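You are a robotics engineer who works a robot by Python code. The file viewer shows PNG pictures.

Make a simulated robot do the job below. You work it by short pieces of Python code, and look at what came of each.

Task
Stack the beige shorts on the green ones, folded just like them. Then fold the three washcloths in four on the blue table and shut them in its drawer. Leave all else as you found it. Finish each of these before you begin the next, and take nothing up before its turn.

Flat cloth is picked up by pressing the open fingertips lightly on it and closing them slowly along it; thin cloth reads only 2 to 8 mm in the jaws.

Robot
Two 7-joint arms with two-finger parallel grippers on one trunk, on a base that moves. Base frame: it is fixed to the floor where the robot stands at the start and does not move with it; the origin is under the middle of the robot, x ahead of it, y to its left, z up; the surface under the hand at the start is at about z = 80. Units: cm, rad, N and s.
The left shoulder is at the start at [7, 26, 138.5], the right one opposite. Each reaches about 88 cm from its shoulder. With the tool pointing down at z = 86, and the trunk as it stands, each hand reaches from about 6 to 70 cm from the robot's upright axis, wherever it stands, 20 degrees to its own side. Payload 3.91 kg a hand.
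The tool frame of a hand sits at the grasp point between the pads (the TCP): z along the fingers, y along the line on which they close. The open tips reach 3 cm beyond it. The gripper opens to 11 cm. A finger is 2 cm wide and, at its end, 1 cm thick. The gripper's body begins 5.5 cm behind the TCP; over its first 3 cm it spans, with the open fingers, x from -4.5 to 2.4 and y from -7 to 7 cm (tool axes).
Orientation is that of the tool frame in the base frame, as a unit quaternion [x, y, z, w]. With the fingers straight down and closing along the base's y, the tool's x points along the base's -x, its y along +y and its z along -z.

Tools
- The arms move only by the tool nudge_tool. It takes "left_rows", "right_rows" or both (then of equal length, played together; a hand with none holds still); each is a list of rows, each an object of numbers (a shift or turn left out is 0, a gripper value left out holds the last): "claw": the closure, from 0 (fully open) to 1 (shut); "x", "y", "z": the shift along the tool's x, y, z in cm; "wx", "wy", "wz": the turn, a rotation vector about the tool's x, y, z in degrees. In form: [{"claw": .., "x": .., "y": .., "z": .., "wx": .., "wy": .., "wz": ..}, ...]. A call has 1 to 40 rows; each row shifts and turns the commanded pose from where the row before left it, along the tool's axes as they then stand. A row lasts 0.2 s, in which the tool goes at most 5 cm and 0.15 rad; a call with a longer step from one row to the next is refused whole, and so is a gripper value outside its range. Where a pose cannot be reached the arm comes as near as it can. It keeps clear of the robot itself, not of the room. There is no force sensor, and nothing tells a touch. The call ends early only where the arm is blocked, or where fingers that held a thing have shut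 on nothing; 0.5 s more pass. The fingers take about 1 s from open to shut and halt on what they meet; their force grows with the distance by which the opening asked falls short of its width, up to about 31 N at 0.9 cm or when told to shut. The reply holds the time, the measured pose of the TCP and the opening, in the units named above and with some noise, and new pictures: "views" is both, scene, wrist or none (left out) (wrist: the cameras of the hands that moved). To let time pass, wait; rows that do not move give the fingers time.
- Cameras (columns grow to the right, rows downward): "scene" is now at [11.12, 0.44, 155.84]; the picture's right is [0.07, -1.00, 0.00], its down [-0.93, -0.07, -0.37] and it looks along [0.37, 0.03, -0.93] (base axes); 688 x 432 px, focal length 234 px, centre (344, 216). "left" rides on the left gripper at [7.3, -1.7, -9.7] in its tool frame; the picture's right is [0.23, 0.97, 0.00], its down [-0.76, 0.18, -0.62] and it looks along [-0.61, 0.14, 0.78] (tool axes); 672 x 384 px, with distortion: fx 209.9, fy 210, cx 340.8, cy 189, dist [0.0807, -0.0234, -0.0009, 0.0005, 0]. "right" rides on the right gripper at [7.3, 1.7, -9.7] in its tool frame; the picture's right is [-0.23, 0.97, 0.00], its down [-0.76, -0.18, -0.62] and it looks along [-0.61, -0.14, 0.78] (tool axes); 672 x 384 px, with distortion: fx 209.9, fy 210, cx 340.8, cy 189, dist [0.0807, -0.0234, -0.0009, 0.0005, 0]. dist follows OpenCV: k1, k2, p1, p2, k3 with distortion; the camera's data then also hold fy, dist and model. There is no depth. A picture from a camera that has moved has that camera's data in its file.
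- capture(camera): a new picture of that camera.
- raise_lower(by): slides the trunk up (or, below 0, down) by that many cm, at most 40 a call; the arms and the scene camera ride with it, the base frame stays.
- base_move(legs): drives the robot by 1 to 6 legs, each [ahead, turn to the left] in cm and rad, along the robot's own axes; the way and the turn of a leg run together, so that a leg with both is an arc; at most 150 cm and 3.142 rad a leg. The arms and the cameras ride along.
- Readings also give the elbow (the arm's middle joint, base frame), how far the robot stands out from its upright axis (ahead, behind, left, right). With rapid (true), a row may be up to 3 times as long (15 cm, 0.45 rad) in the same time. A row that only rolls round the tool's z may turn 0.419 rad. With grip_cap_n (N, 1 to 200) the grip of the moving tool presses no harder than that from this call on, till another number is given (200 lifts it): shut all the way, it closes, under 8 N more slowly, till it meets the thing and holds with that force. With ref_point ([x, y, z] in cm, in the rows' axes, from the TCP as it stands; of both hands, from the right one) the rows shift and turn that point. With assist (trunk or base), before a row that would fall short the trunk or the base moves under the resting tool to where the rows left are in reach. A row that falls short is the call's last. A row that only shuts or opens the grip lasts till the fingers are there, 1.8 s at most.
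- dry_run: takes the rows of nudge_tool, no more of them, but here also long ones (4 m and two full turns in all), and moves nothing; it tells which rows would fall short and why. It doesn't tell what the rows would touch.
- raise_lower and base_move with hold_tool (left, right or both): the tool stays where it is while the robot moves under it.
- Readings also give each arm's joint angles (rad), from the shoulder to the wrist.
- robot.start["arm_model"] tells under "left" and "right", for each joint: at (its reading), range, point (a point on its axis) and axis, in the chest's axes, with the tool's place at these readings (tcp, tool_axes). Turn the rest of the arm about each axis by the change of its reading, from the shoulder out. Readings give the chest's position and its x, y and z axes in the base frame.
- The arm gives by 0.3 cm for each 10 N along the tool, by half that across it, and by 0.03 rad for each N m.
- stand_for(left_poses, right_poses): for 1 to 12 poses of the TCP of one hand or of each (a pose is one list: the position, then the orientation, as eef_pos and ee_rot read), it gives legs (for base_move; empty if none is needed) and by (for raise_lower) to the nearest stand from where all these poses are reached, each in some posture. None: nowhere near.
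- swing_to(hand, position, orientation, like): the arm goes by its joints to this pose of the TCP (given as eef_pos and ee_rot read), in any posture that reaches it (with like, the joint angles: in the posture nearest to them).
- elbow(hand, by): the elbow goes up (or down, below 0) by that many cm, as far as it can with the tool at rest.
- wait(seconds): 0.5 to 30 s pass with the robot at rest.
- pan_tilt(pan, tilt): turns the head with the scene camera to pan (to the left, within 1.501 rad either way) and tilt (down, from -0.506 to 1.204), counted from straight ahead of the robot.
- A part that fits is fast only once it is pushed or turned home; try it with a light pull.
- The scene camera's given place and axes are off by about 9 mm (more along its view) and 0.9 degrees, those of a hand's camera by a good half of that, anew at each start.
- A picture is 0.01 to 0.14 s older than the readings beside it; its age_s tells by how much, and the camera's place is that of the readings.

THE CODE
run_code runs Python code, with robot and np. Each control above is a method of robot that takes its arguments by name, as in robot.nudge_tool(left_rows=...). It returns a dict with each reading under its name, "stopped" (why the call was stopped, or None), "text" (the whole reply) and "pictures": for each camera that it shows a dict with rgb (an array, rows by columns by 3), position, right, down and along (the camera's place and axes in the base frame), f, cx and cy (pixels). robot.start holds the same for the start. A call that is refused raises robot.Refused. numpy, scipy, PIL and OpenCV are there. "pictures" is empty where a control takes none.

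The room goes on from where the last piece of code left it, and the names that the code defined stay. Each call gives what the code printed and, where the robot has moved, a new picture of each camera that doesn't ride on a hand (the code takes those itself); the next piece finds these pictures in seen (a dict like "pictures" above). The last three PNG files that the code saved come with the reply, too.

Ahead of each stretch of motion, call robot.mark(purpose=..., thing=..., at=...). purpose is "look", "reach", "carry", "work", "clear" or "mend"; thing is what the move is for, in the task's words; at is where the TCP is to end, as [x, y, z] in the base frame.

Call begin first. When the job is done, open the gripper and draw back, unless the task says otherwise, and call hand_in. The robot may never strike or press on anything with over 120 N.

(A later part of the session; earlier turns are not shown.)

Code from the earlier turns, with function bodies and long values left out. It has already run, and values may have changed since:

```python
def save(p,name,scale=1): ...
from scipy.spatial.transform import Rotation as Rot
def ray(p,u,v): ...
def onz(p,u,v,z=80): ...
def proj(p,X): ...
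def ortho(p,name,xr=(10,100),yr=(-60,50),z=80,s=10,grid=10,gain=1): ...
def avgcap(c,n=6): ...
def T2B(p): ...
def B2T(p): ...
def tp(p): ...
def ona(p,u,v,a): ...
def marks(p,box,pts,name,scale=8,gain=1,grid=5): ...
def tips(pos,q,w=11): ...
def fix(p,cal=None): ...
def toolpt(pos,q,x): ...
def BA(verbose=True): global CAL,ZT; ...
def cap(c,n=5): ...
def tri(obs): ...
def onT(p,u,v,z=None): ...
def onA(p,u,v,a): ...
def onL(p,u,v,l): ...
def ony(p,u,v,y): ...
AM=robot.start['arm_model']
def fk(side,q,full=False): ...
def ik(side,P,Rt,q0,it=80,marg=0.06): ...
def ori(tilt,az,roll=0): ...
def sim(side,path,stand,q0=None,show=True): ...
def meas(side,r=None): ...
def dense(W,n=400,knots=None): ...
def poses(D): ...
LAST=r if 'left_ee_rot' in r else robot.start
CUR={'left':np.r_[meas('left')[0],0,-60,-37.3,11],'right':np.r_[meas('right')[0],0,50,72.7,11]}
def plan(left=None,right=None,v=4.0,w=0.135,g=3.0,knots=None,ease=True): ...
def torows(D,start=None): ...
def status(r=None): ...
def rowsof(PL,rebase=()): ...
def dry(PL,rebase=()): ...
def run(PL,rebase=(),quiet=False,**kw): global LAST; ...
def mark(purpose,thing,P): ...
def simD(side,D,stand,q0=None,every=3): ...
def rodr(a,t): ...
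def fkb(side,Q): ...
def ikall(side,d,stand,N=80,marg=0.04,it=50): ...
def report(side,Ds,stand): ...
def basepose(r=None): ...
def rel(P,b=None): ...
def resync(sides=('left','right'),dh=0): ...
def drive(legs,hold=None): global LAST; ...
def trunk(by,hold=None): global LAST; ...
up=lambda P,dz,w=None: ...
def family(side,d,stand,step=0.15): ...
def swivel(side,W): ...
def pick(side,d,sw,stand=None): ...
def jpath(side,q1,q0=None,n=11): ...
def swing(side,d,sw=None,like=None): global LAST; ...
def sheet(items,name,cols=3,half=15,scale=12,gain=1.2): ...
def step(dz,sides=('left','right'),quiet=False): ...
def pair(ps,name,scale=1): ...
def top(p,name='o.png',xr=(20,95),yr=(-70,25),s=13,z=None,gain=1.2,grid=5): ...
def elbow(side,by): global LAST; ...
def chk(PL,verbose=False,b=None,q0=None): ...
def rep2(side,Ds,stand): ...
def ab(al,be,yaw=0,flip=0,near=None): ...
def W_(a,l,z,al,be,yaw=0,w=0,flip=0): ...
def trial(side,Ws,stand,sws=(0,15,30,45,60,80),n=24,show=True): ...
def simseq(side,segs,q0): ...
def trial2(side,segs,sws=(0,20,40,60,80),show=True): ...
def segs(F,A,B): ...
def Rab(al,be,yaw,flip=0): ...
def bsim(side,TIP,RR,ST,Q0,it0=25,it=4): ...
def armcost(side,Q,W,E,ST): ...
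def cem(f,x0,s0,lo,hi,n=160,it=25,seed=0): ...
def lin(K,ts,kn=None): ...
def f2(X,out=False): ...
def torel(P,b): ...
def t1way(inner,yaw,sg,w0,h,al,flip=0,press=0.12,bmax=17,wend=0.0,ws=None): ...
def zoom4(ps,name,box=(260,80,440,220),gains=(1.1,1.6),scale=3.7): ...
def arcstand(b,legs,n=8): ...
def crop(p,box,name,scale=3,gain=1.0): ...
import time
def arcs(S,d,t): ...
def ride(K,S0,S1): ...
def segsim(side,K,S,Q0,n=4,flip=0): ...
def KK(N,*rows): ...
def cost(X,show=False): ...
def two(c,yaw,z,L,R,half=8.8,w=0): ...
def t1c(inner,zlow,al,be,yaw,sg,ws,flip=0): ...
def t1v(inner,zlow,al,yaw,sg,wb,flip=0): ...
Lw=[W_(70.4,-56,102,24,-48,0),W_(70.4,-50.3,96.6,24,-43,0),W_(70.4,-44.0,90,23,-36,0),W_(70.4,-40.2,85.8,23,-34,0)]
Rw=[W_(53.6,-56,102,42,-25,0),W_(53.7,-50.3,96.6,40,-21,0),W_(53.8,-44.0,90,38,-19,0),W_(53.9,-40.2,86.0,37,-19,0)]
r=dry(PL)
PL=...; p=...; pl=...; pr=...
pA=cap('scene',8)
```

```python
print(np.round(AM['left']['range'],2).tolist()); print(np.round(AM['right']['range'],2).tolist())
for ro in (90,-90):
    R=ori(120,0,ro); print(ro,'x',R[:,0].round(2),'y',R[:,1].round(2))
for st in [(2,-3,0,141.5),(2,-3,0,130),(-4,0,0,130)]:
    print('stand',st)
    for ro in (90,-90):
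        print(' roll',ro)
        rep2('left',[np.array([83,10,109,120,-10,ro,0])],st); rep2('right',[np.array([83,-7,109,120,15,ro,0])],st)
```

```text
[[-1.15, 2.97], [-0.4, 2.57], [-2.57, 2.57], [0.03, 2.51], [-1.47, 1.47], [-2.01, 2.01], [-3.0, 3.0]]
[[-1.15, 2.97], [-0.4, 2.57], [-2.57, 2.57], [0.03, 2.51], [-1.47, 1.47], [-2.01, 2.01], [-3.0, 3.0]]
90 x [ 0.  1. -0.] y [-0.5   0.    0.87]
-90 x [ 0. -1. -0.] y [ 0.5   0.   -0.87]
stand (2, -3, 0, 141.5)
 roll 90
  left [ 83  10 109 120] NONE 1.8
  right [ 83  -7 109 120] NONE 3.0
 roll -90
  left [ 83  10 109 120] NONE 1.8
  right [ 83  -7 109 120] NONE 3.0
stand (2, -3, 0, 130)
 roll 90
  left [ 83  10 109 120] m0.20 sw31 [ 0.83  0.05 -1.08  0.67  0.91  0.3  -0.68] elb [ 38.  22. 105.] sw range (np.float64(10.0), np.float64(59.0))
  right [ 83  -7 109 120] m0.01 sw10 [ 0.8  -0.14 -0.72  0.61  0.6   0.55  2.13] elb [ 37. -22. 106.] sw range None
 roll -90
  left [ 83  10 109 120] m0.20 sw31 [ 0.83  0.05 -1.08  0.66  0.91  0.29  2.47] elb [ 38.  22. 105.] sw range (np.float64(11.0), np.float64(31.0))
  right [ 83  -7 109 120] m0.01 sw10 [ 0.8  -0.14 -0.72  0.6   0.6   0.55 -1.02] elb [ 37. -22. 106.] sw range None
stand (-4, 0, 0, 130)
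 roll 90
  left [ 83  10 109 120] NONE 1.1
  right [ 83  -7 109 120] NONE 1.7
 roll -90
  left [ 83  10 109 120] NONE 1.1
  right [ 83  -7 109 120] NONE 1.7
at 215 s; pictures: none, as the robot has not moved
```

```python
def segsim2(side,K,S,Q0,flip,n=4,it0=4):
    ts=np.linspace(0,K.shape[1]-1,(K.shape[1]-1)*n+1); D=lin(K,ts); ST=np.repeat(S[:,None],len(ts),1)
    Q,W,E=bsim(side,D[...,:3],Rab(D[...,3],D[...,4],D[...,5],flip),ST,Q0,it0=it0,it=3)
    return Q,W,E,ST
LEG=np.array([[30,14.],[30,-63.]])
def standcost(S):
    d=np.linalg.norm(S[:,None,:2]-LEG,axis=2).min(1)
    return np.maximum(0,30-d)**2*.5+np.maximum(0,S[:,0]-10)**2*.5
def mk(lc,af,lf,flip,half=9):
    def cost(X,show=False):
        N=len(X); S1=X[:,:4]; d2,t2=X[:,4:6].T; S2=arcs(S1,d2,t2); c=standcost(S1)+standcost(S2)
        for j,s in enumerate(('left','right')):
            ph,b1,y1,a2,y2,a3,b3,y3,a4,b4,y4,q3=X[:,6+12*j:18+12*j].T; sg=1 if s=='left' else -1
            Q0=np.tile([0.8,0.1,0,0.8,0.6,0.4,0.],(N,1)); Q0[:,2]=q3; Q0[:,6]={('left',90):-0.7,('left',-90):2.4,('right',90):2.1,('right',-90):-1.0}[s,flip]
            l=lc+sg*half
            K=KK(N,[82.5,l,110,ph,b1,y1],[77,l,106,ph,b1,y1],[72,l,114,a2,b1/2,y2])
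            Q,W,E,ST=segsim2(s,K,S1,Q0,flip,3,it0=25); c=c+armcost(s,Q,W,E,ST)+np.maximum(0,0.08-Q[:,:,1].min(1))**2*30
            k1=ride(K[:,-1],S1,S2); l=lf+sg*half
            K2=KK(N,k1.T,[af-3,l,106,a3,b3,y3],[af+14,l,93,(a3+a4)/2,(b3+b4)/2,(y3+y4)/2],[af+2,l,81.5,a4,b4,y4])
            Q2,W2,E2,ST2=segsim2(s,K2,S2,Q[:,-1],flip,6); c=c+armcost(s,Q2,W2,E2,ST2)+np.maximum(0,0.08-Q2[:,:,1].min(1))**2*30
            c=c+4e-4*((ph-128)**2*2+b1**2+y1**2+b4**2+y4**2+(a4-40)**2+.3*(b3**2+y3**2+y2**2)+.1*(a2-100)**2+.1*(a3-60)**2)
            if show:
                print(s); print(np.r_[K[0],K2[0]].round(0))
                for q,w,e in list(zip(Q[0],W[0],E[0]))[::3]+list(zip(Q2[0],W2[0],E2[0]))[::3]: print('  ',q.round(2),w[3].round(0),w[5].round(0),round(e,2))
        if show: print(S1[0].round(1),S2[0].round(1))
        return c+2e-4*d2**2+3e-4*t2**2+2e-4*(S1[:,3]-141)**2
    return cost
x0=[9,-7,8,128,-15,0]+[125,0,-10,100,-10,60,0,-10,42,0,-10,-1]+[125,0,15,100,10,60,0,10,42,0,10,-.8]
s0=[2,4,6,5,5,6]+([5,8,8,10,8,10,8,8,5,8,8,.3])*2
lo=[0,-25,-30,115,-30,-30]+[115,-30,-35,70,-35,30,-35,-35,15,-30,-30,-2]*2; hi=[11,10,30,141,0,30]+[140,30,35,125,35,90,35,35,47,30,30,.3]*2
RES={}
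for flip in (90,-90):
    f=mk(2,44,3,flip); t=time.time(); b=cem(f,x0,s0,lo,hi,n=200,it=30); RES[flip]=b; print('flip',flip,b[0],time.time()-t); f(b[1][None],True)
```

```text
flip 90 0.3401190733506211 5.9104554653167725
left
[[ 82.  11. 110. 122.   2.  -3.]
 [ 77.  11. 106. 122.   2.  -3.]
 [ 72.  11. 114. 114.   1.  -3.]
 [ 50.  11. 114. 114.   1.  -0.]
 [ 41.  12. 106.  80.  -1.  -3.]
 [ 58.  12.  93.  60.  -1.  -1.]
 [ 46.  12.  82.  40.  -1.   0.]]
   [ 0.72  0.07 -1.04  1.    0.85  0.26 -0.96] [ 37.  23. 102.] [64. 12. 98.] 0.0
   [ 0.59  0.13 -1.09  1.14  0.93  0.27 -1.01] [33. 25. 99.] [58. 12. 94.] 0.0
   [ 0.59  0.32 -1.14  1.75  0.91 -0.21 -1.29] [ 31.  32. 100.] [ 52.  12. 105.] 0.0
   [ 0.59  0.32 -1.14  1.75  0.91 -0.21 -1.29] [  8.  29. 100.] [ 30.  11. 105.] 0.0
   [ 0.52  0.42 -1.14  2.02  0.89 -0.56 -1.38] [ 4. 32. 99.] [ 24.  12. 107.] 0.0
   [ 0.47  0.48 -1.13  2.21  0.89 -0.9  -1.44] [ 2. 34. 99.] [ 19.  13. 110.] 0.0
   [ 0.66  0.47 -1.13  1.86  0.38 -0.95 -0.86] [  7.  34. 103.] [ 29.  13. 107.] 0.0
   [ 0.76  0.3  -1.    1.42 -0.05 -0.83 -0.62] [ 13.  29. 104.] [ 39.  13. 104.] 0.0
   [ 0.65  0.33 -0.94  1.51 -0.21 -0.96 -0.54] [ 10.  30. 102.] [ 35.  12. 101.] 0.0
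   [ 0.54  0.33 -0.86  1.55 -0.4  -1.05 -0.46] [ 7. 29. 99.] [32. 12. 98.] 0.0
right
[[ 82.  -7. 110. 123.  -6.   6.]
 [ 77.  -7. 106. 123.  -6.   6.]
 [ 72.  -7. 114. 115.  -3.   1.]
 [ 51.  -7. 114. 115.  -3.   4.]
 [ 41.  -6. 106.  84.   9.  21.]
 [ 58.  -6.  93.  62.   5.  12.]
 [ 46.  -6.  82.  41.   1.   4.]]
   [ 0.63  0.07 -0.99  1.12  1.    0.2   1.91] [ 43. -29. 100.] [ 64. -10.  98.] 0.0
   [ 0.51  0.08 -1.04  1.21  1.09  0.25  1.86] [ 39. -30.  97.] [ 59. -10.  94.] 0.0
   [ 0.49  0.09 -1.08  1.72  1.2  -0.11  1.41] [ 38. -30.  97.] [ 52.  -8. 105.] 0.0
   [ 0.49  0.09 -1.08  1.72  1.2  -0.11  1.41] [ 19. -32.  97.] [ 31.  -9. 105.] 0.0
   [ 0.37  0.1  -1.1   1.99  1.21 -0.38  1.33] [ 15. -34.  95.] [ 25. -11. 106.] 0.0
   [ 0.28  0.13 -1.11  2.21  1.21 -0.7   1.28] [ 12. -35.  94.] [ 21. -14. 108.] 0.0
   [ 0.44  0.2  -1.04  1.9   0.99 -0.9   1.66] [ 18. -37.  96.] [ 30. -13. 106.] 0.0
   [ 0.54  0.17 -0.87  1.54  0.52 -0.96  2.04] [ 21. -35.  98.] [ 39. -11. 103.] 0.0
   [ 0.49  0.14 -1.    1.56  0.73 -1.14  1.97] [ 19. -34.  97.] [ 35.  -9. 101.] 0.0
   [ 0.46  0.1  -1.11  1.52  0.89 -1.29  1.95] [ 18. -33.  96.] [32. -7. 98.] 0.0
[  8.5  -7.7   9.1 129.6] [-12.6 -11.7  12.4 129.6]
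flip -90 0.3570385591661491 5.7354347705841064
left
[[ 82.  11. 110. 122.   4.  -4.]
 [ 77.  11. 106. 122.   4.  -4.]
 [ 72.  11. 114. 114.   2.  -3.]
 [ 50.  12. 114. 114.   2.   1.]
 [ 41.  12. 106.  79.  -1.  -1.]
 [ 58.  12.  93.  59.  -1.  -1.]
 [ 46.  12.  82.  40.  -1.  -0.]]
   [ 0.67  0.07 -0.94  0.99  0.77  0.35  2.1 ] [ 36.  23. 103.] [64. 13. 98.] 0.0
   [ 0.54  0.13 -0.98  1.13  0.84  0.37  2.07] [ 32.  24. 100.] [58. 13. 94.] 0.0
   [ 0.51  0.31 -1.04  1.74  0.83 -0.14  1.81] [ 30.  31. 100.] [ 52.  12. 105.] 0.0
   [ 0.51  0.31 -1.04  1.74  0.83 -0.14  1.81] [  7.  28. 100.] [ 30.  12. 105.] 0.0
   [ 0.42  0.38 -1.03  2.02  0.84 -0.52  1.7 ] [ 3. 30. 99.] [ 24.  12. 108.] 0.0
   [ 0.35  0.4  -1.01  2.22  0.88 -0.89  1.58] [ 1. 31. 98.] [ 19.  13. 110.] 0.0
   [ 0.54  0.41 -1.01  1.87  0.41 -0.95  2.13] [  6.  32. 101.] [ 29.  12. 107.] 0.0
   [ 0.66  0.25 -0.88  1.42  0.   -0.84  2.36] [ 12.  28. 103.] [ 39.  12. 104.] 0.0
   [ 0.55  0.28 -0.84  1.51 -0.12 -0.97  2.42] [  9.  28. 101.] [ 35.  12. 102.] 0.0
   [ 0.44  0.29 -0.78  1.55 -0.26 -1.05  2.47] [ 5. 28. 99.] [32. 12. 98.] 0.0
right
[[ 82.  -7. 110. 122.  -7.   8.]
 [ 77.  -7. 106. 122.  -7.   8.]
 [ 72.  -7. 114. 115.  -3.   0.]
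 [ 52.  -6. 114. 115.  -3.   4.]
 [ 41.  -6. 106.  82.   9.  21.]
 [ 58.  -6.  93.  62.   5.  13.]
 [ 46.  -6.  82.  41.   1.   5.]]
   [ 0.62  0.07 -1.    1.09  0.97  0.22 -1.22] [ 42. -29. 101.] [ 64. -11.  98.] 0.0
   [ 0.5   0.08 -1.05  1.17  1.05  0.27 -1.26] [ 39. -30.  99.] [ 59. -11.  94.] 0.0
   [ 0.47  0.07 -1.09  1.67  1.2  -0.08 -1.71] [ 38. -30.  98.] [ 52.  -8. 105.] 0.0
   [ 0.47  0.07 -1.09  1.67  1.2  -0.08 -1.71] [ 19. -31.  98.] [ 32.  -8. 105.] 0.0
   [ 0.34  0.1  -1.11  1.96  1.2  -0.36 -1.79] [ 15. -33.  96.] [ 25. -11. 107.] 0.0
   [ 0.25  0.14 -1.12  2.2   1.2  -0.67 -1.85] [ 12. -35.  95.] [ 21. -14. 109.] 0.0
   [ 0.41  0.21 -1.05  1.9   0.98 -0.88 -1.46] [ 18. -37.  97.] [ 30. -13. 106.] 0.0
   [ 0.51  0.18 -0.89  1.54  0.52 -0.94 -1.09] [ 21. -35.  99.] [ 39. -11. 103.] 0.0
   [ 0.47  0.15 -1.01  1.55  0.72 -1.11 -1.16] [ 19. -34.  98.] [ 35.  -9. 101.] 0.0
   [ 0.43  0.1  -1.11  1.5   0.86 -1.25 -1.18] [ 18. -33.  97.] [32. -7. 98.] 0.0
[  8.5  -7.7   8.3 131.2] [-11.7 -11.3  12.1 131.2]
at 215 s; pictures: none, as the robot has not moved
```

```python
def mkg(lc,flip,half=8.5):
    def cost(X,show=False):
        N=len(X); S1=X[:,:4]; c=standcost(S1)
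        for j,s in enumerate(('left','right')):
            ph,b1,y1,a2,y2,q3,dl=X[:,4+7*j:11+7*j].T; sg=1 if s=='left' else -1
            Q0=np.tile([0.8,0.1,0,0.8,0.6,0.4,0.],(N,1)); Q0[:,2]=q3; Q0[:,6]={('left',90):-0.7,('left',-90):2.4,('right',90):2.1,('right',-90):-1.0}[s,flip]
            l=lc+sg*half; dl=X[:,10]
            K=KK(N,[82.5,l,110,ph,b1,y1],[77,l,106,ph,b1,y1],[72,l+dl,114,a2,b1/2,y2])
            Q,W,E,ST=segsim2(s,K,S1,Q0,flip,3,it0=25); c=c+armcost(s,Q,W,E,ST)+np.maximum(0,0.08-Q[:,:,1].min(1))**2*30
            c=c+4e-4*((ph-126)**2*3+b1**2+y1**2+.3*y2**2+.1*(a2-105)**2)
            if show:
                print(s); print(K[0].round(0))
                for q,w,e in list(zip(Q[0],W[0],E[0]))[::3]: print('  ',q.round(2),w[3].round(0),w[5].round(0),round(e,2))
        if show: print(S1[0].round(1))
        return c+2e-4*(S1[:,3]-135)**2
    return cost
for lc,st in ((-25.5,[9,-15,-10,130]),(-52.5,[10,-22,-20,128])):
    x0=st+[123,0,-15,105,-10,-1,0]+[123,0,0,105,0,-.8,0]; s0=[2,5,8,5]+[5,8,10,10,8,.3,3]*2
    lo=[0,-35,-50,112]+[112,-30,-45,70,-45,-2,0]*2; hi=[12,10,30,141]+[140,30,35,125,35,.3,10]*2
    f=mkg(lc,90); b=cem(f,x0,s0,lo,hi,n=200,it=30); print('lc',lc,b[0]); f(b[1][None],True)
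```

```text
lc -25.5 0.03774692049885754
left
[[ 82. -17. 110. 125.   2.  -4.]
 [ 77. -17. 106. 125.   2.  -4.]
 [ 72. -15. 114. 112.   1.  -3.]]
   [ 0.66  0.08 -1.03  1.25  1.06  0.1  -1.28] [44.  4. 96.] [ 64. -15.  98.] 0.0
   [ 0.54  0.1  -1.09  1.35  1.14  0.16 -1.34] [40.  5. 94.] [ 59. -15.  94.] 0.0
   [ 0.53  0.17 -1.1   1.96  1.21 -0.3  -1.81] [40.  8. 94.] [ 52. -14. 106.] 0.0
right
[[ 82. -34. 110. 125.  -1.   2.]
 [ 77. -34. 106. 125.  -1.   2.]
 [ 72. -32. 114. 108.  -0.  -2.]]
   [ 0.69  0.08 -1.    1.18  0.88  0.18  2.03] [ 39. -48.  97.] [ 64. -35.  98.] 0.0
   [ 0.56  0.13 -1.05  1.32  0.96  0.21  1.98] [ 35. -50.  94.] [ 59. -35.  94.] 0.0
   [ 0.56  0.14 -1.06  1.92  1.04 -0.43  1.44] [ 35. -50.  94.] [ 51. -31. 107.] 0.0
[  9.9 -18.4  -6.9 125.5]
lc -52.5 0.8872169999374805
left
[[ 82. -44. 110. 121.  21. -28.]
 [ 77. -44. 106. 121.  21. -28.]
 [ 72. -40. 114. 117.  10. -24.]]
   [ 0.97  0.05 -1.34  1.02  0.88 -0.07 -1.18] [ 55.  -6. 101.] [ 68. -31.  99.] 0.0
   [ 0.87  0.05 -1.4   1.13  1.   -0.07 -1.28] [53. -5. 97.] [ 62. -31.  95.] 0.0
   [ 0.85  0.07 -1.36  1.6   1.21 -0.38 -1.62] [53. -4. 97.] [ 55. -30. 104.] 0.0
right
[[ 82. -61. 110. 122.  12.  -3.]
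 [ 77. -61. 106. 122.  12.  -3.]
 [ 72. -57. 114. 120.   6. -14.]]
   [ 0.77  0.05 -0.37  1.    0.19  0.35  2.11] [ 33. -53.  97.] [ 64. -58.  99.] 0.0
   [ 0.59  0.12 -0.37  1.21  0.21  0.33  2.11] [ 28. -53.  92.] [ 58. -58.  95.] 0.0
   [ 0.51  0.08 -0.44  1.65  0.39 -0.05  1.77] [ 26. -51.  90.] [ 54. -51. 103.] 0.0
[ 10.  -14.9 -21.1 121.6]
at 215 s; pictures: none, as the robot has not moved
```

```python
Lw=[W_(69,-35.5,92,28,-18,-3,7),W_(63,-29,102,50,-10,-20,6,30),W_(60,-28,110,75,0,-38,6,70)]
Rw=[W_(52.5,-36.5,92,39,-10,-3,7),W_(48,-38,102,55,0,-15,6,30),W_(46,-42,110,78,3,-28,6,70)]
PL=plan(left=Lw,right=Rw,v=3.5)
ok=chk(PL,3); r=dry(PL)
```

```text
left n 18 err 0.0 elbow l -5..5 zmin 116 end [ 61.   3. 123.] wrist lmin -31 amax 63 camz 95.8 j2min 0.31 margin j5 0.06 qend [ 0.98  0.56 -1.56  2.19 -1.41 -1.9   1.74]
   [ 70. -37.  86.  29. -36. -40.   8.] [ 0.86  0.31 -1.2   1.03 -0.64 -0.78  2.38] [ 56.  -5. 118.]
   [ 68. -34.  94.  35. -32. -29.   7.] [ 0.85  0.46 -1.17  1.47 -0.82 -1.04  2.5 ] [ 58.   1. 119.]
   [ 65. -31.  98.  43. -30.  -6.   6.] [ 0.88  0.54 -1.26  1.77 -0.97 -1.25  2.43] [ 59.   3. 121.]
   [ 63. -29. 102.  50. -28.  16.   6.] [ 0.77  0.51 -1.1   1.94 -1.33 -1.49  2.31] [ 57.   4. 118.]
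   [ 62. -28. 105.  59. -30.  36.   6.] [ 0.7   0.51 -1.04  2.06 -1.41 -1.67  1.98] [ 56.   4. 116.]
   [ 61. -28. 108.  67. -34.  55.   6.] [ 0.82  0.55 -1.28  2.15 -1.41 -1.78  1.81] [ 58.   4. 119.]
   [ 60. -28. 110.  75. -38.  70.   6.] [ 0.98  0.56 -1.56  2.19 -1.41 -1.9   1.74] [ 61.   3. 123.]
right n 18 err 0.0 elbow l -43..-36 zmin 104 end [  1. -36. 104.] wrist lmin -34 amax 41 camz 92.3 j2min -0.05 margin j2 0.36 qend [ 0.08  0.   -1.02  2.02  1.   -0.57  0.9 ]
   [ 54. -37.  87.  38. -17. -21.   8.] [ 0.4  -0.05 -1.03  1.28  0.2  -1.01  0.15] [ 11. -41. 107.]
   [ 52. -37.  94.  42. -15. -11.   7.] [ 0.36  0.02 -1.06  1.59  0.35 -1.17  0.18] [  9. -42. 107.]
   [ 50. -37.  98.  48. -15.  10.   6.] [ 0.33  0.06 -1.12  1.78  0.65 -1.16  0.29] [  6. -43. 106.]
   [ 48. -38. 102.  55. -15.  29.   6.] [ 0.26  0.07 -1.11  1.91  0.84 -1.08  0.38] [  4. -42. 105.]
   [ 47. -39. 105.  62. -17.  46.   6.] [ 0.18  0.05 -1.06  2.    0.92 -0.94  0.52] [  3. -39. 104.]
   [ 46. -41. 108.  71. -22.  61.   6.] [ 0.12  0.03 -1.04  2.03  0.98 -0.75  0.7 ] [  1. -37. 104.]
   [ 46. -42. 110.  78. -27.  73.   6.] [ 0.08  0.   -1.02  2.02  1.   -0.57  0.9 ] [  1. -36. 104.]
  !! right arm may change posture
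rows 18
every row is in reach
at 215 s; pictures: scene
```

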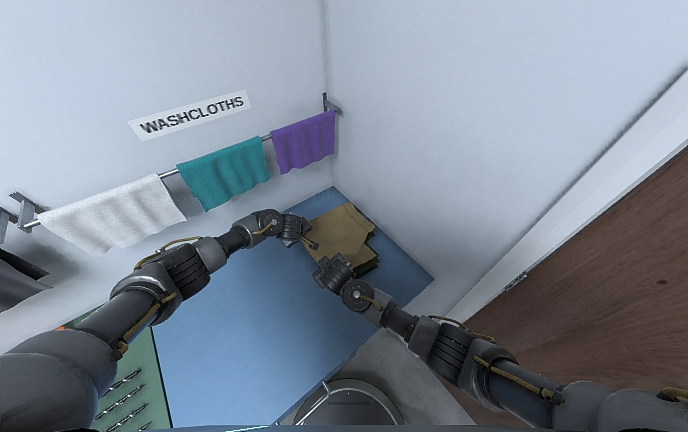

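```python
def q2way(side,Q,stand,w,d0):
    p,R,pts,_=fkb(side,Q); Rb=Rot.from_euler('z',stand[2],degrees=True).as_matrix(); o=np.array([stand[0],stand[1],stand[3]]); out=[]; prev=np.array(d0[3:6],float)
    for i in range(len(Q)):
        Rw=Rb@R[i]; tip=Rb@p[i]+o+3*Rw[:,2]; z=Rw[:,2]; t=np.degrees(np.arccos(np.clip(-z[2],-1,1))); az=np.degrees(np.arctan2(z[1],z[0])); az+=360*np.round((prev[1]-az)/360)
        M=ori(t,az,0).T@Rw; ro=np.degrees(np.arctan2(M[1,0],M[0,0])); ro+=360*np.round((prev[2]-ro)/360); prev=np.array([t,az,ro])
        out.append(np.r_[tip,prev,w[i] if np.ndim(w) else w])
    return out
def solve(side,d,stand,q0):
    q=np.array(q0,float)
    for i in range(4): (q,e,W),=sim(side,[(d[:3],ori(*d[3:6]))],stand,q,False)
    return q,e,W
def jway(side,pre,q1,w1,n=8):
    """Cartesian waypoints 'pre', then a joint-linear path to q1"""
    b=basepose(); q=np.array(LAST[side+'_joint angles']); d0=CUR[side]
    for d in pre: q,e,W=solve(side,d,b,q); d0=d
    t=np.linspace(0,1,n+1)[1:]
    return list(pre)+q2way(side,q+(np.array(q1)-q)*t[:,None],b,d0[6]+(w1-d0[6])*t,d0)
SW=np.array([8.6,-9.3,12,130])
qL,e,W=solve('left',W_(71,11,105,120,2,-3,6,90),SW,[0.5,0.2,-1.1,1.35,0.95,0.2,-1.1]); print(qL.round(2),e,W[3].round())
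qR,e,W=solve('right',W_(71,-7,105,120,-4,7,6,-90),SW,[0.45,0.15,-1.05,1.35,1.1,0.2,-1.3]); print(qR.round(2),e,W[3].round())
Lw=jway('left',[W_(69.5,-36,91,24,-22,0,7.5)],qL,6); Rw=jway('right',[W_(53,-37,91,37,-10,0,7.5)],qR,6)
PL=plan(left=Lw,right=Rw,v=4,w=0.145); ok=chk(PL,3); r=dry(PL)
```

```text
[ 0.49  0.22 -1.13  1.37  0.93  0.22 -1.11] 0.0003124315825817934 [27. 27. 98.]
[ 0.38  0.13 -1.09  1.45  1.17  0.18 -1.42] 0.005330067428183506 [ 36. -32.  95.]
left n 26 err 0.0 elbow l -8..-0 zmin 115 end [ 52.  -5. 115.] wrist lmin -31 amax 63 camz 95.8 j2min 0.22 margin j5 0.06 qend [ 0.78  0.24 -1.75  1.23  1.41 -0.12 -0.83]
   [ 70. -37.  86.  29. -36. -40.   8.] [ 0.86  0.31 -1.2   1.03 -0.64 -0.78  2.38] [ 56.  -5. 118.]
   [ 68. -38.  91.  35. -48. -44.   7.] [ 0.86  0.43 -1.22  1.33 -0.61 -0.8   2.35] [ 57.  -0. 119.]
   [ 65. -44.  93.  44. -63. -35.   7.] [ 0.91  0.41 -1.41  1.32 -0.34 -0.6   1.99] [ 58.  -2. 120.]
   [ 64. -48.  96.  57. -69. -19.   7.] [ 0.95  0.4  -1.59  1.33 -0.02 -0.48  1.61] [ 58.  -3. 121.]
   [ 63. -51. 100.  70. -71.   1.   7.] [ 0.98  0.37 -1.75  1.32  0.32 -0.42  1.23] [ 58.  -4. 121.]
   [ 62. -52. 104.  82. -70.  22.   7.] [ 1.    0.33 -1.89  1.3   0.65 -0.4   0.82] [ 57.  -5. 121.]
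   [ 62. -51. 108.  94. -67.  43.   6.] [ 1.    0.29 -2.    1.26  0.97 -0.4   0.4 ] [ 57.  -6. 120.]
   [ 62. -49. 112. 105. -63.  63.   6.] [ 0.98  0.24 -2.08  1.21  1.26 -0.41 -0.04] [ 55.  -7. 120.]
   [ 62. -47. 115. 115. -57.  83.   6.] [ 0.87  0.23 -1.92  1.2   1.41 -0.27 -0.56] [ 53.  -6. 117.]
right n 26 err 0.0 elbow l -52..-41 zmin 107 end [  9. -50. 109.] wrist lmin -44 amax 41 camz 92.3 j2min -0.05 margin j5 0.06 qend [ 0.52  0.18 -1.36  1.39  1.41  0.03 -1.32]
   [ 54. -37.  87.  38. -17. -21.   8.] [ 0.4  -0.05 -1.03  1.28  0.2  -1.01  0.15] [ 11. -41. 107.]
   [ 54. -38.  92.  42. -13. -19.   7.] [ 0.39  0.   -1.    1.49  0.17 -1.08  0.13] [ 10. -43. 107.]
   [ 56. -41.  95.  54. -15. -28.   7.] [ 0.47  0.08 -1.16  1.47  0.33 -0.9   0.05] [ 10. -46. 108.]
   [ 57. -44.  98.  64. -19. -38.   7.] [ 0.55  0.13 -1.31  1.46  0.56 -0.78 -0.1 ] [ 11. -49. 110.]
   [ 57. -47. 101.  75. -23. -49.   7.] [ 0.59  0.15 -1.42  1.44  0.81 -0.67 -0.3 ] [ 11. -50. 110.]
   [ 56. -50. 105.  86. -27. -59.   7.] [ 0.62  0.16 -1.51  1.41  1.03 -0.55 -0.52] [ 11. -51. 111.]
   [ 55. -53. 109.  96. -31. -70.   6.] [ 0.64  0.17 -1.56  1.38  1.23 -0.44 -0.74] [ 11. -51. 111.]
   [ 52. -55. 112. 106. -35. -80.   6.] [ 0.65  0.17 -1.6   1.36  1.4  -0.33 -0.95] [ 11. -52. 111.]
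   [ 50. -56. 115. 115. -39. -90.   6.] [ 0.56  0.18 -1.43  1.38  1.41 -0.09 -1.21] [  9. -50. 110.]
  !! right arm may change posture
rows 26
every row is in reach
at 215 s; pictures: scene
```

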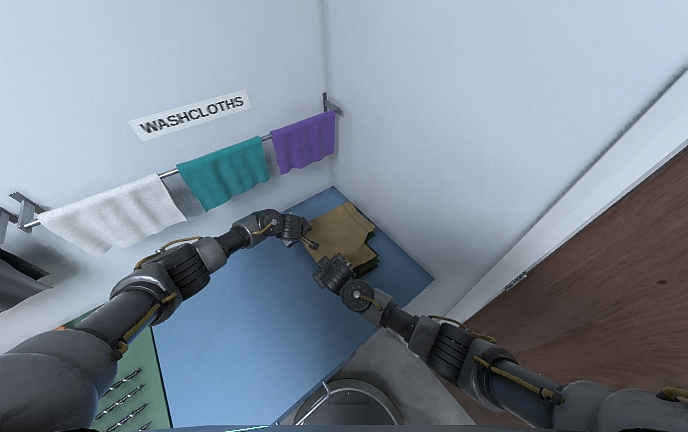

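```python
Lw=[W_(69.5,-35.5,91,24,-22,-2,7),W_(65,-32,101,35,-30,-15,6)]
Rw=[W_(53,-36.5,91,38,-10,-2,7),W_(48,-38,101,50,-5,-15,6)]
PL=plan(left=Lw,right=Rw,v=3.5)
ok=chk(PL); r=dry(PL)
if 'every row' in r['text']:
    mark('clear','beige shorts',Lw[-1]); run(PL)
    p=cap('scene',4); pl=cap('left',3); pr=cap('right',3); pair([pl,pr],'w.png'); top(p,'o.png',xr=(35,85),yr=(-70,-25),s=18,z=84,gain=1.5)
```

```text
left n 6 err 0.0 elbow l -5..9 zmin 118 end [ 59.   9. 121.] wrist lmin -31 amax 63 camz 95.8 j2min 0.31 margin j7 0.51 qend [ 0.79  0.69 -1.15  1.88 -0.64 -0.99  2.47]
right n 6 err 0.0 elbow l -51..-41 zmin 107 end [ 11. -51. 111.] wrist lmin -34 amax 41 camz 92.3 j2min -0.05 margin j2 0.36 qend [ 0.64  0.16 -1.59  1.86  1.04 -1.33  0.18]
  !! right arm may change posture
rows 6
every row is in reach
left tip [ 65.03 -32.03 101.  ] err [ 0.03 -0.03  0.  ] rot [ 0.3  0.1 -0.1] w 6.02 elb [ 59.   9. 121.] q [ 0.8   0.69 -1.15  1.88 -0.65 -0.99  2.48]
right tip [ 48.01 -38.03 100.95] err [ 0.01 -0.03 -0.05] rot [ 0.6  0.2 -0.2] w 6.1 elb [ 11. -51. 111.] q [ 0.64  0.17 -1.58  1.87  0.99 -1.33  0.23]
base [ 6.1 -9.9] -38.2 chest z 141.48 t 217.2 stopped None
at 217 s; pictures: scene, w.png, o.png
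```

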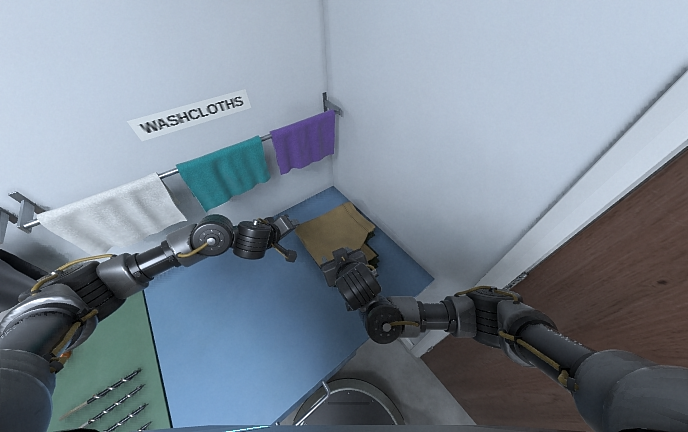

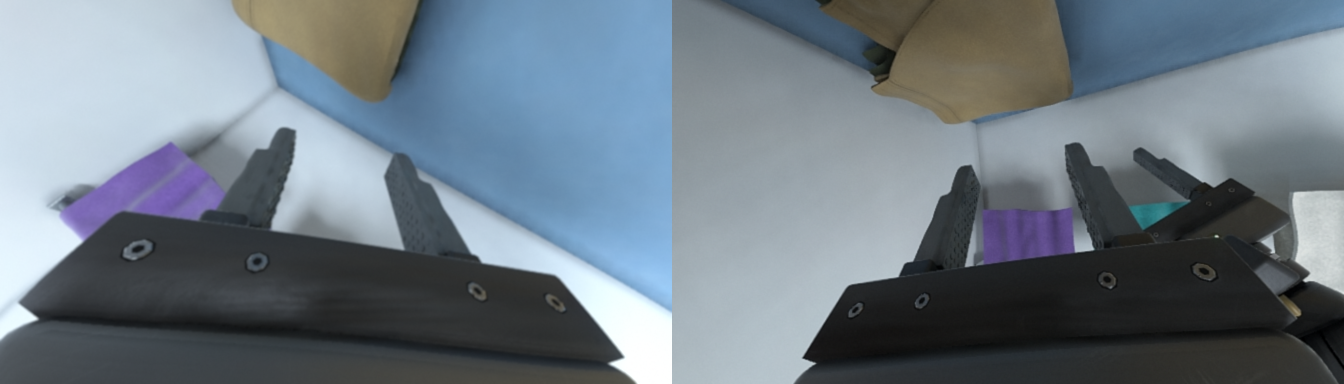

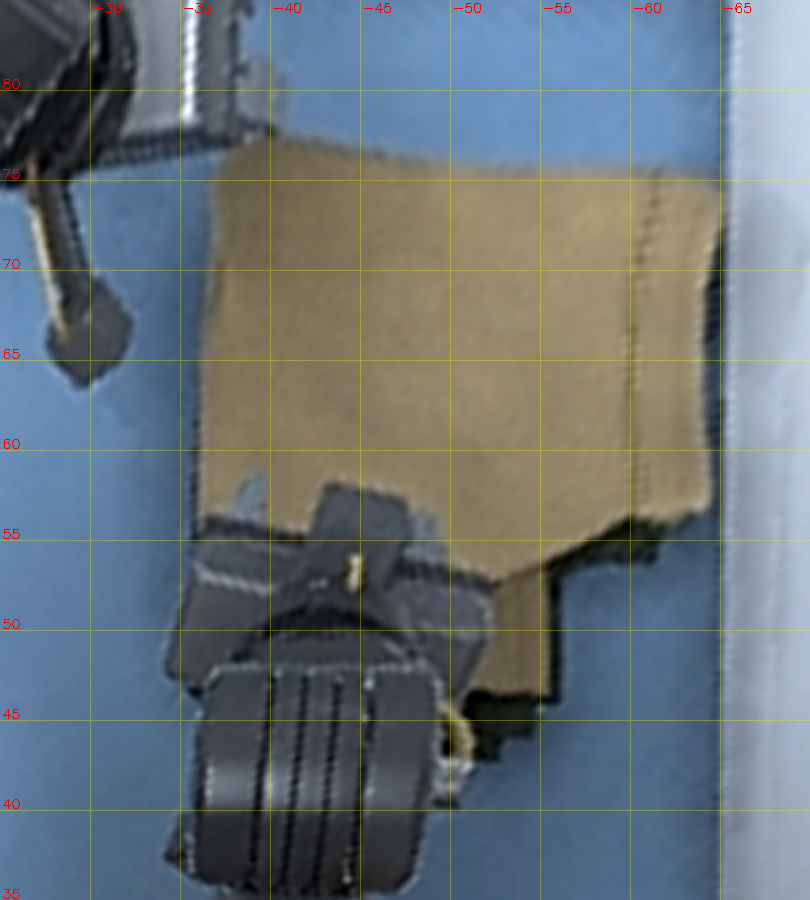

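```python
pl=cap('left',8); pr=cap('right',8); p=cap('scene',8)
marks(pl,(220,0,450,120),[],'a.png',scale=5,gain=1.3,grid=10); marks(pr,(130,0,420,140),[],'b.png',scale=4.5,gain=1.8,grid=10); marks(p,(285,190,385,295),[],'c.png',scale=9,gain=1.5)
```

```text
at 217 s; pictures: a.png, b.png, c.png
```

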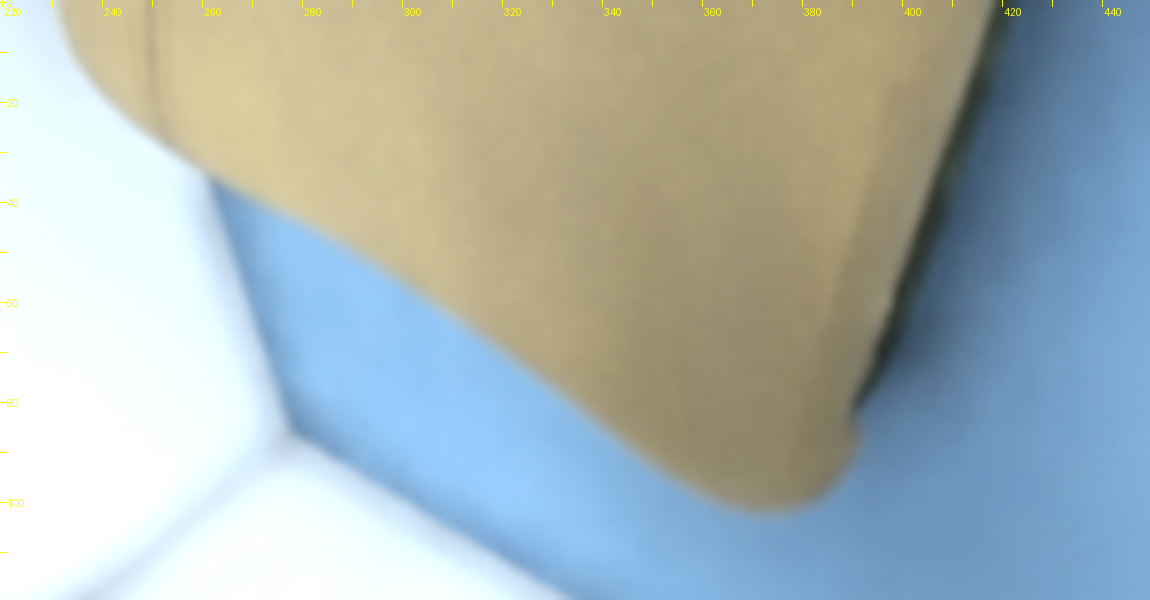

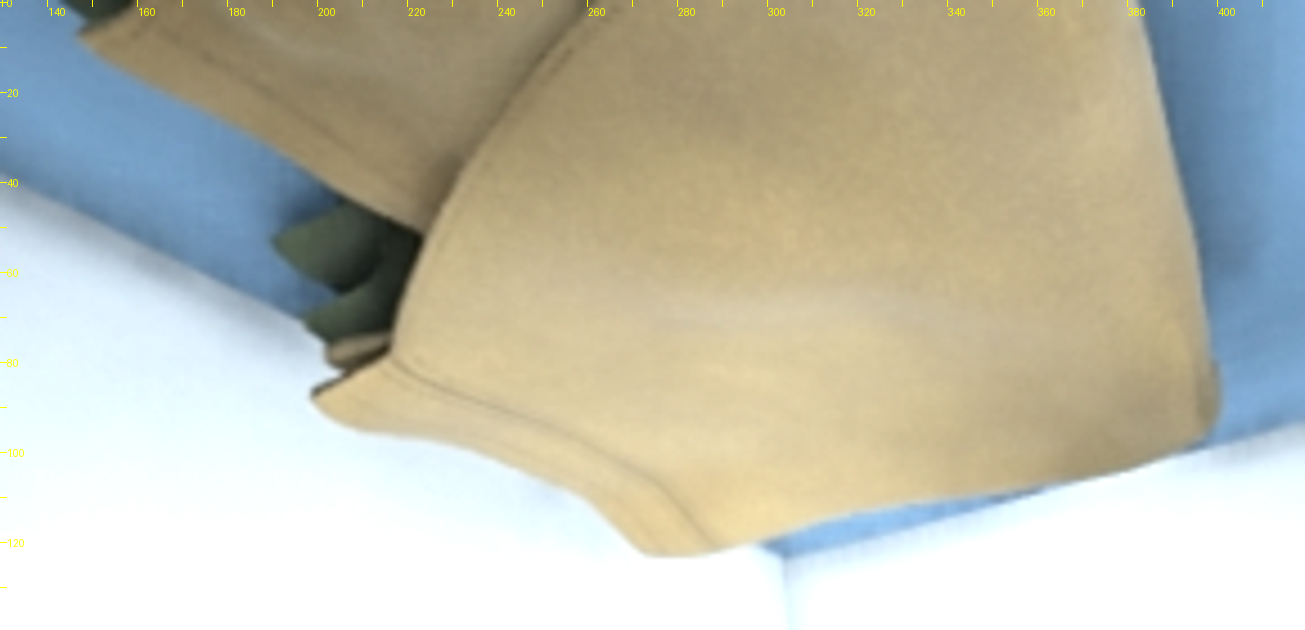

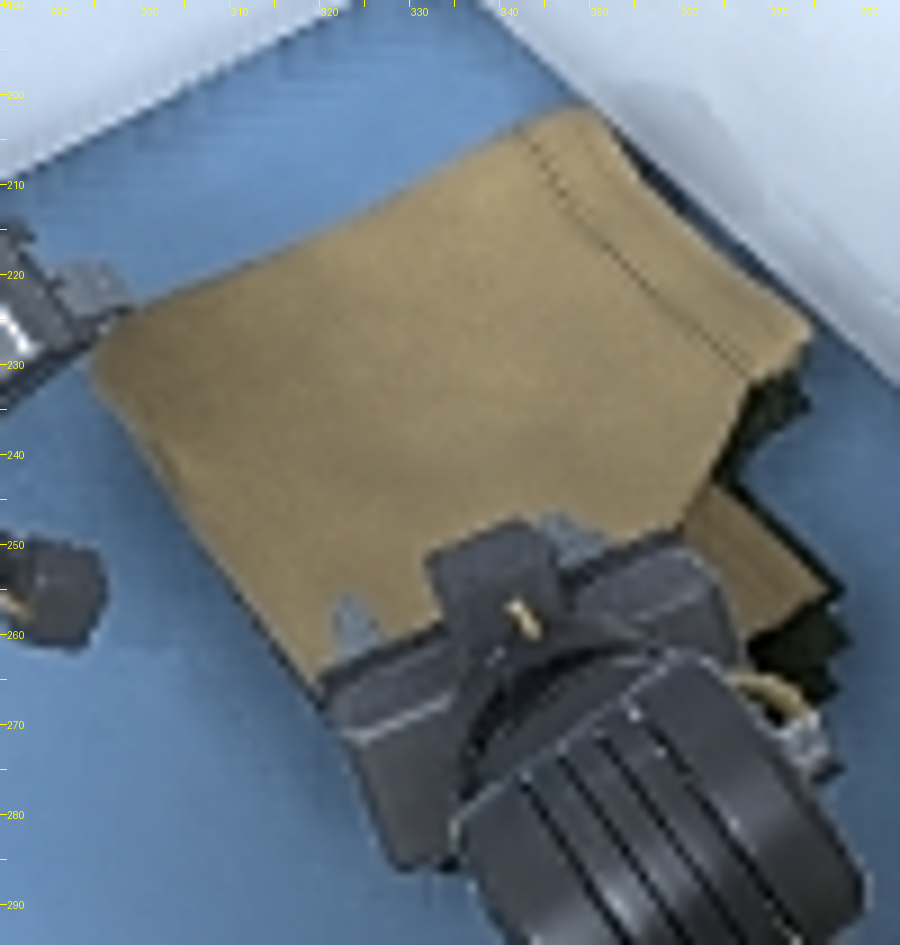

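```python
mark('reach','white washcloth',W_(82.5,11,110,122,2,-3,6,90))
drive([[0,float(np.radians(25))],[2.5,float(np.radians(25))]])
pB=cap('scene',8); plB=cap('left',4); prB=cap('right',4); pair([plB,prB],'w.png'); top(pB,'o.png',xr=(35,85),yr=(-70,-25),s=18,z=84,gain=1.5)
```

```text
left tip [ 63.21  21.23 101.06] err [0. 0. 0.] rot [0. 0. 0.] w 6.02 elb [ 28.  43. 121.] q [ 0.8   0.69 -1.15  1.88 -0.66 -1.    2.49]
right tip [ 56.99   4.37 100.99] err [0. 0. 0.] rot [0. 0. 0.] w 6.1 elb [ 44. -33. 111.] q [ 0.65  0.17 -1.58  1.87  0.99 -1.34  0.23]
base [ 8.2 -9.9] 12.1 chest z 141.48 t 220.6 stopped None
at 221 s; pictures: scene, w.png, o.png
```

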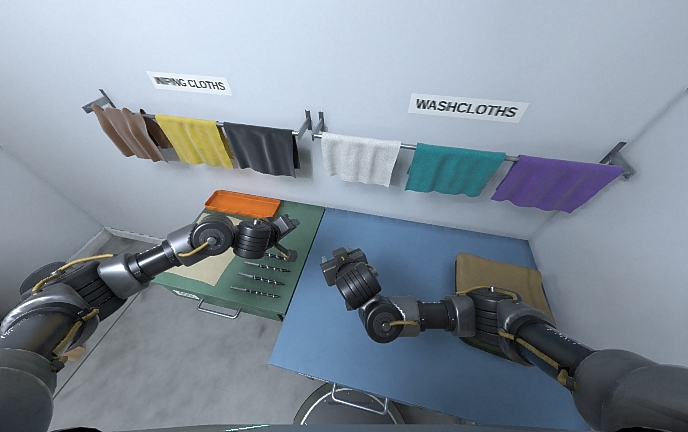

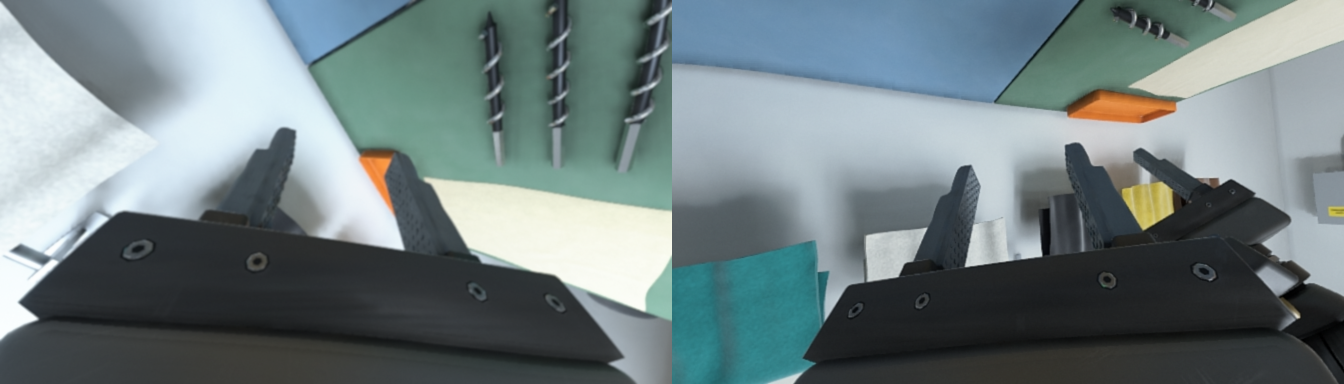

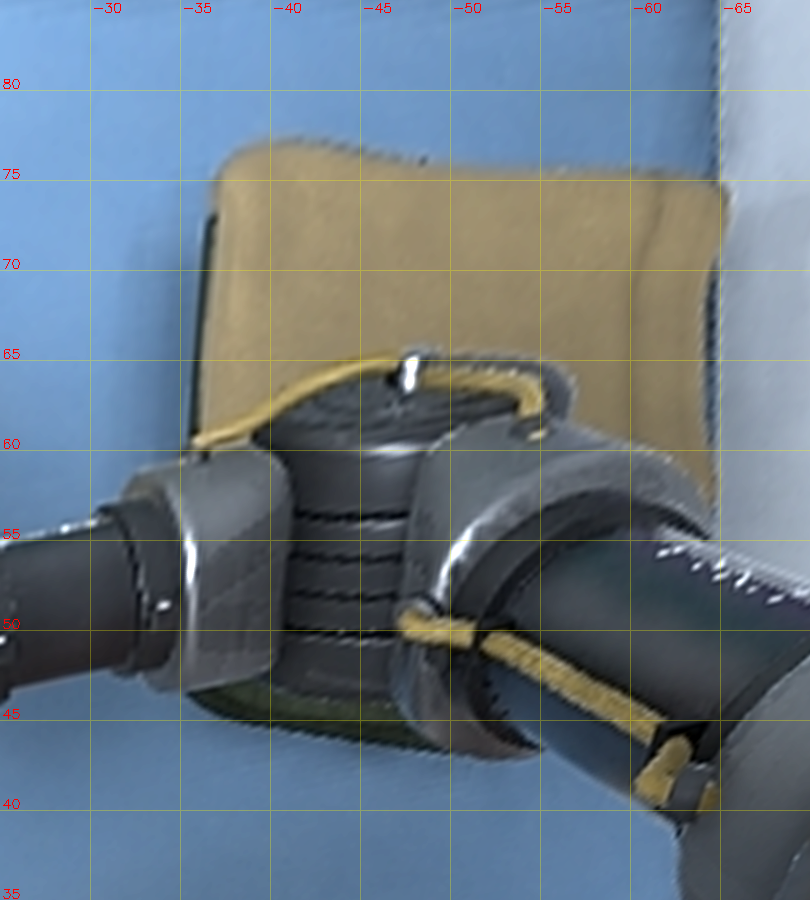

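```python
marks(pB,(305,120,515,215),[],'a.png',scale=7,gain=1.0,grid=5)
marks(prB,(100,195,360,330),[],'b.png',scale=5.5,gain=1.1,grid=10)
marks(plB,(0,0,200,290),[],'c.png',scale=3.4,gain=0.9,grid=10)
```

```text
at 221 s; pictures: a.png, b.png, c.png
```

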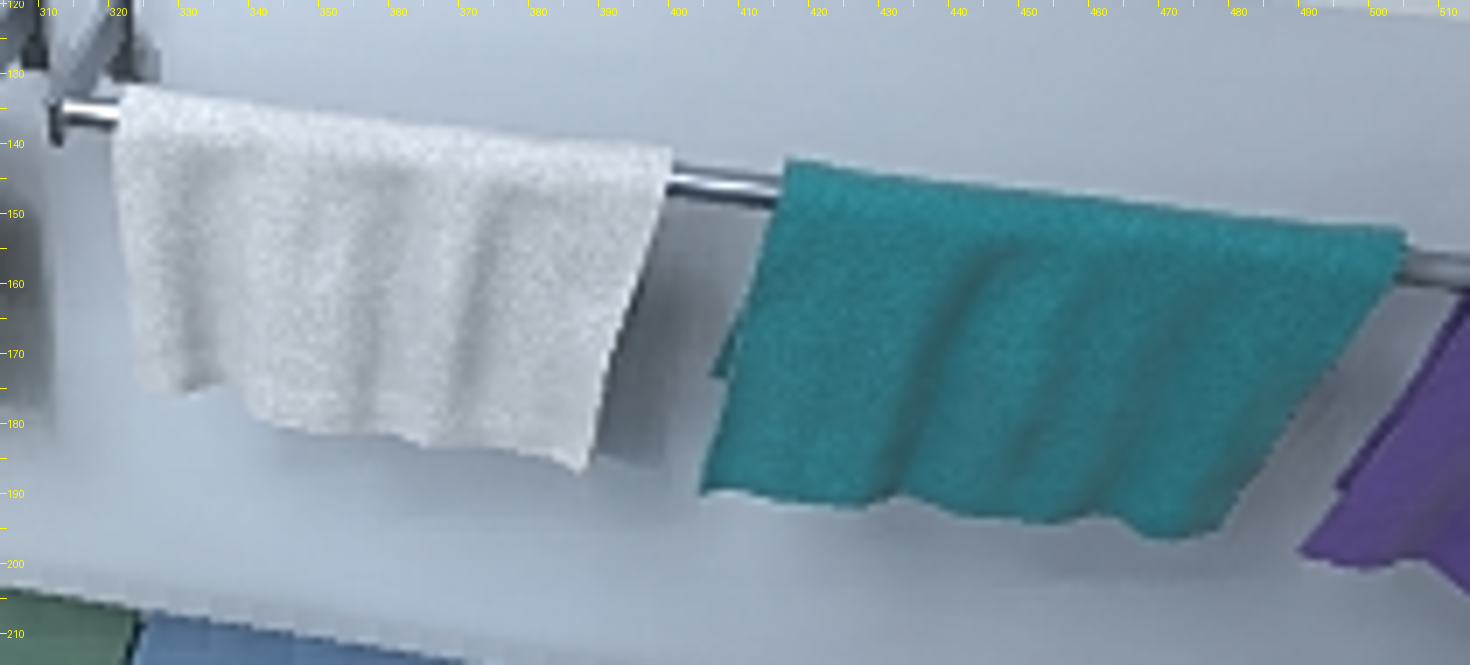

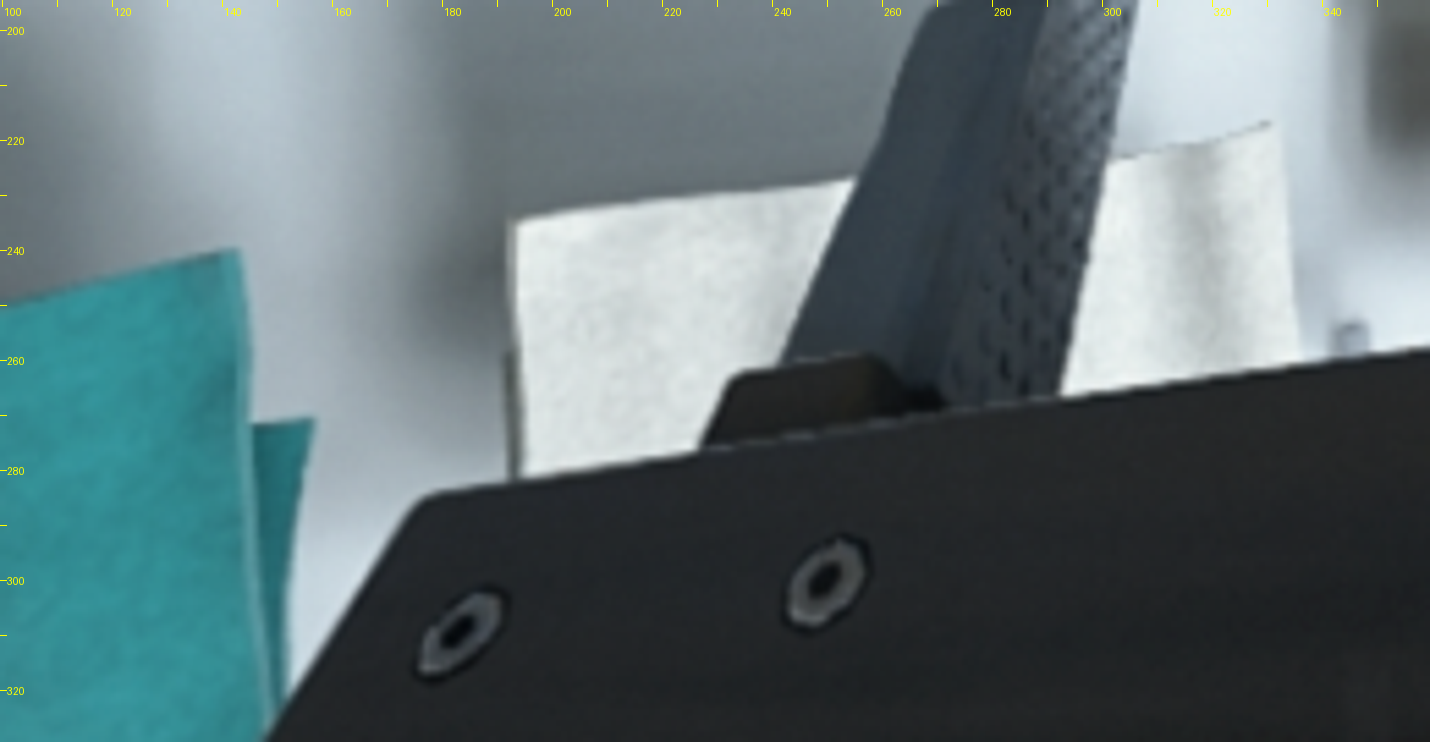

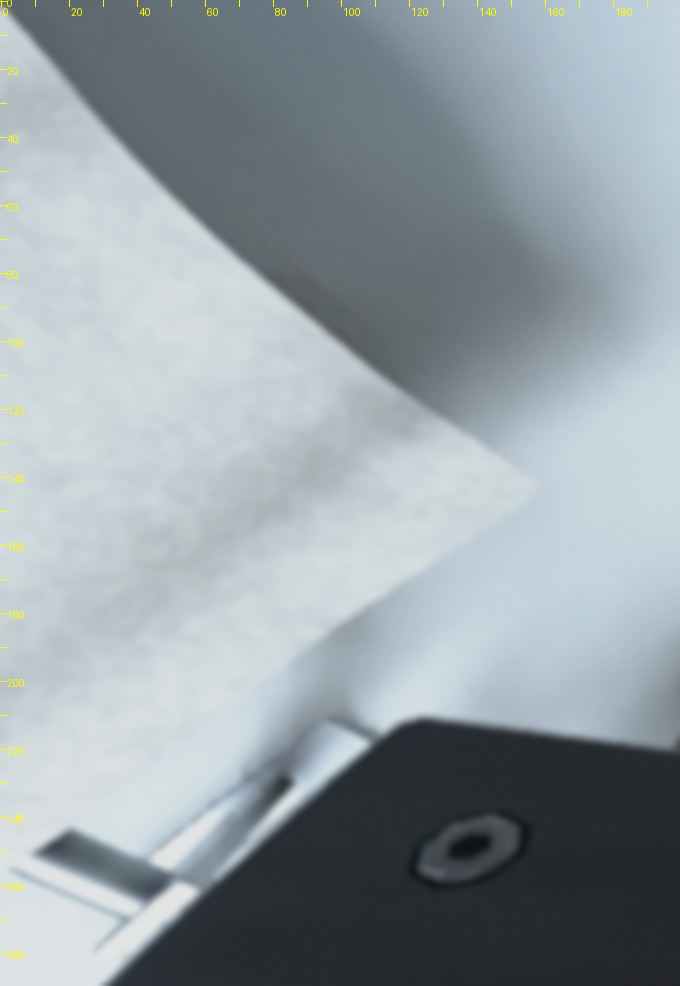

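```python
T3=lambda *o: B2T(tri(list(o))).round(1)
print('white BL',T3((pB,324,174.3),(prB,331,217),(plB,157.5,142)),T3((prB,331,217),(plB,157.5,142)))
print('white BR',T3((pB,387.5,186.8),(prB,192.5,234.5)),T3((pB,387.5,186.8),(prB,192.5,234.5),(pA,187,219.5)))
print('teal BL',T3((pB,404.3,190.3),(prB,143,240)))
print('teal back BL',T3((pB,406,173.5),(prB,157,270.5)))
print('white top R',T3((pB,400,141),(pA,156.5,172.5)),'rail at teal left',T3((pB,415,146.5),(pA,177.5,170)))
print('white back R',onA(prB,191.5,258,85).round(1))
for nm,pts in dict(white=[(324,174.3),(330,176),(336,174.3),(343,180),(355,181.7),(364,183),(372,183.2),(380,184.5),(387.5,186.8)],teal=[(404.3,190.3),(410,189.7),(420,191.8),(428,192),(434,190.5),(445,193.5),(462,193),(470,196.3),(478,195.5)]).items():
    print(nm,[onT(pB,u,v,107.5)[:2].round(1).tolist() for u,v in pts])
```

```text
white BL [ 83.9  14.5 107.4] [ 84.   14.5 107.4]
white BR [ 82.6  -8.  106.7] [ 82.7  -8.1 106.7]
teal BL [ 82.4 -13.4 106.4]
teal back BL [ 85.2 -12.9 111.3]
white top R [ 85.4  -9.3 122.6] rail at teal left [ 84.5 -13.7 121.8]
white back R [ 85.   -8.7 110.5]
white [[83.7, 14.5], [83.3, 12.2], [84.6, 10.4], [82.1, 7.3], [82.1, 3.1], [82.0, 0.0], [82.5, -2.6], [82.4, -5.4], [81.7, -7.9]]
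teal [[81.1, -13.5], [81.8, -15.3], [81.4, -18.5], [81.9, -21.0], [83.0, -23.0], [82.2, -26.4], [83.6, -31.7], [82.5, -34.1], [83.4, -36.6]]
at 221 s; pictures: none, as the robot has not moved
```

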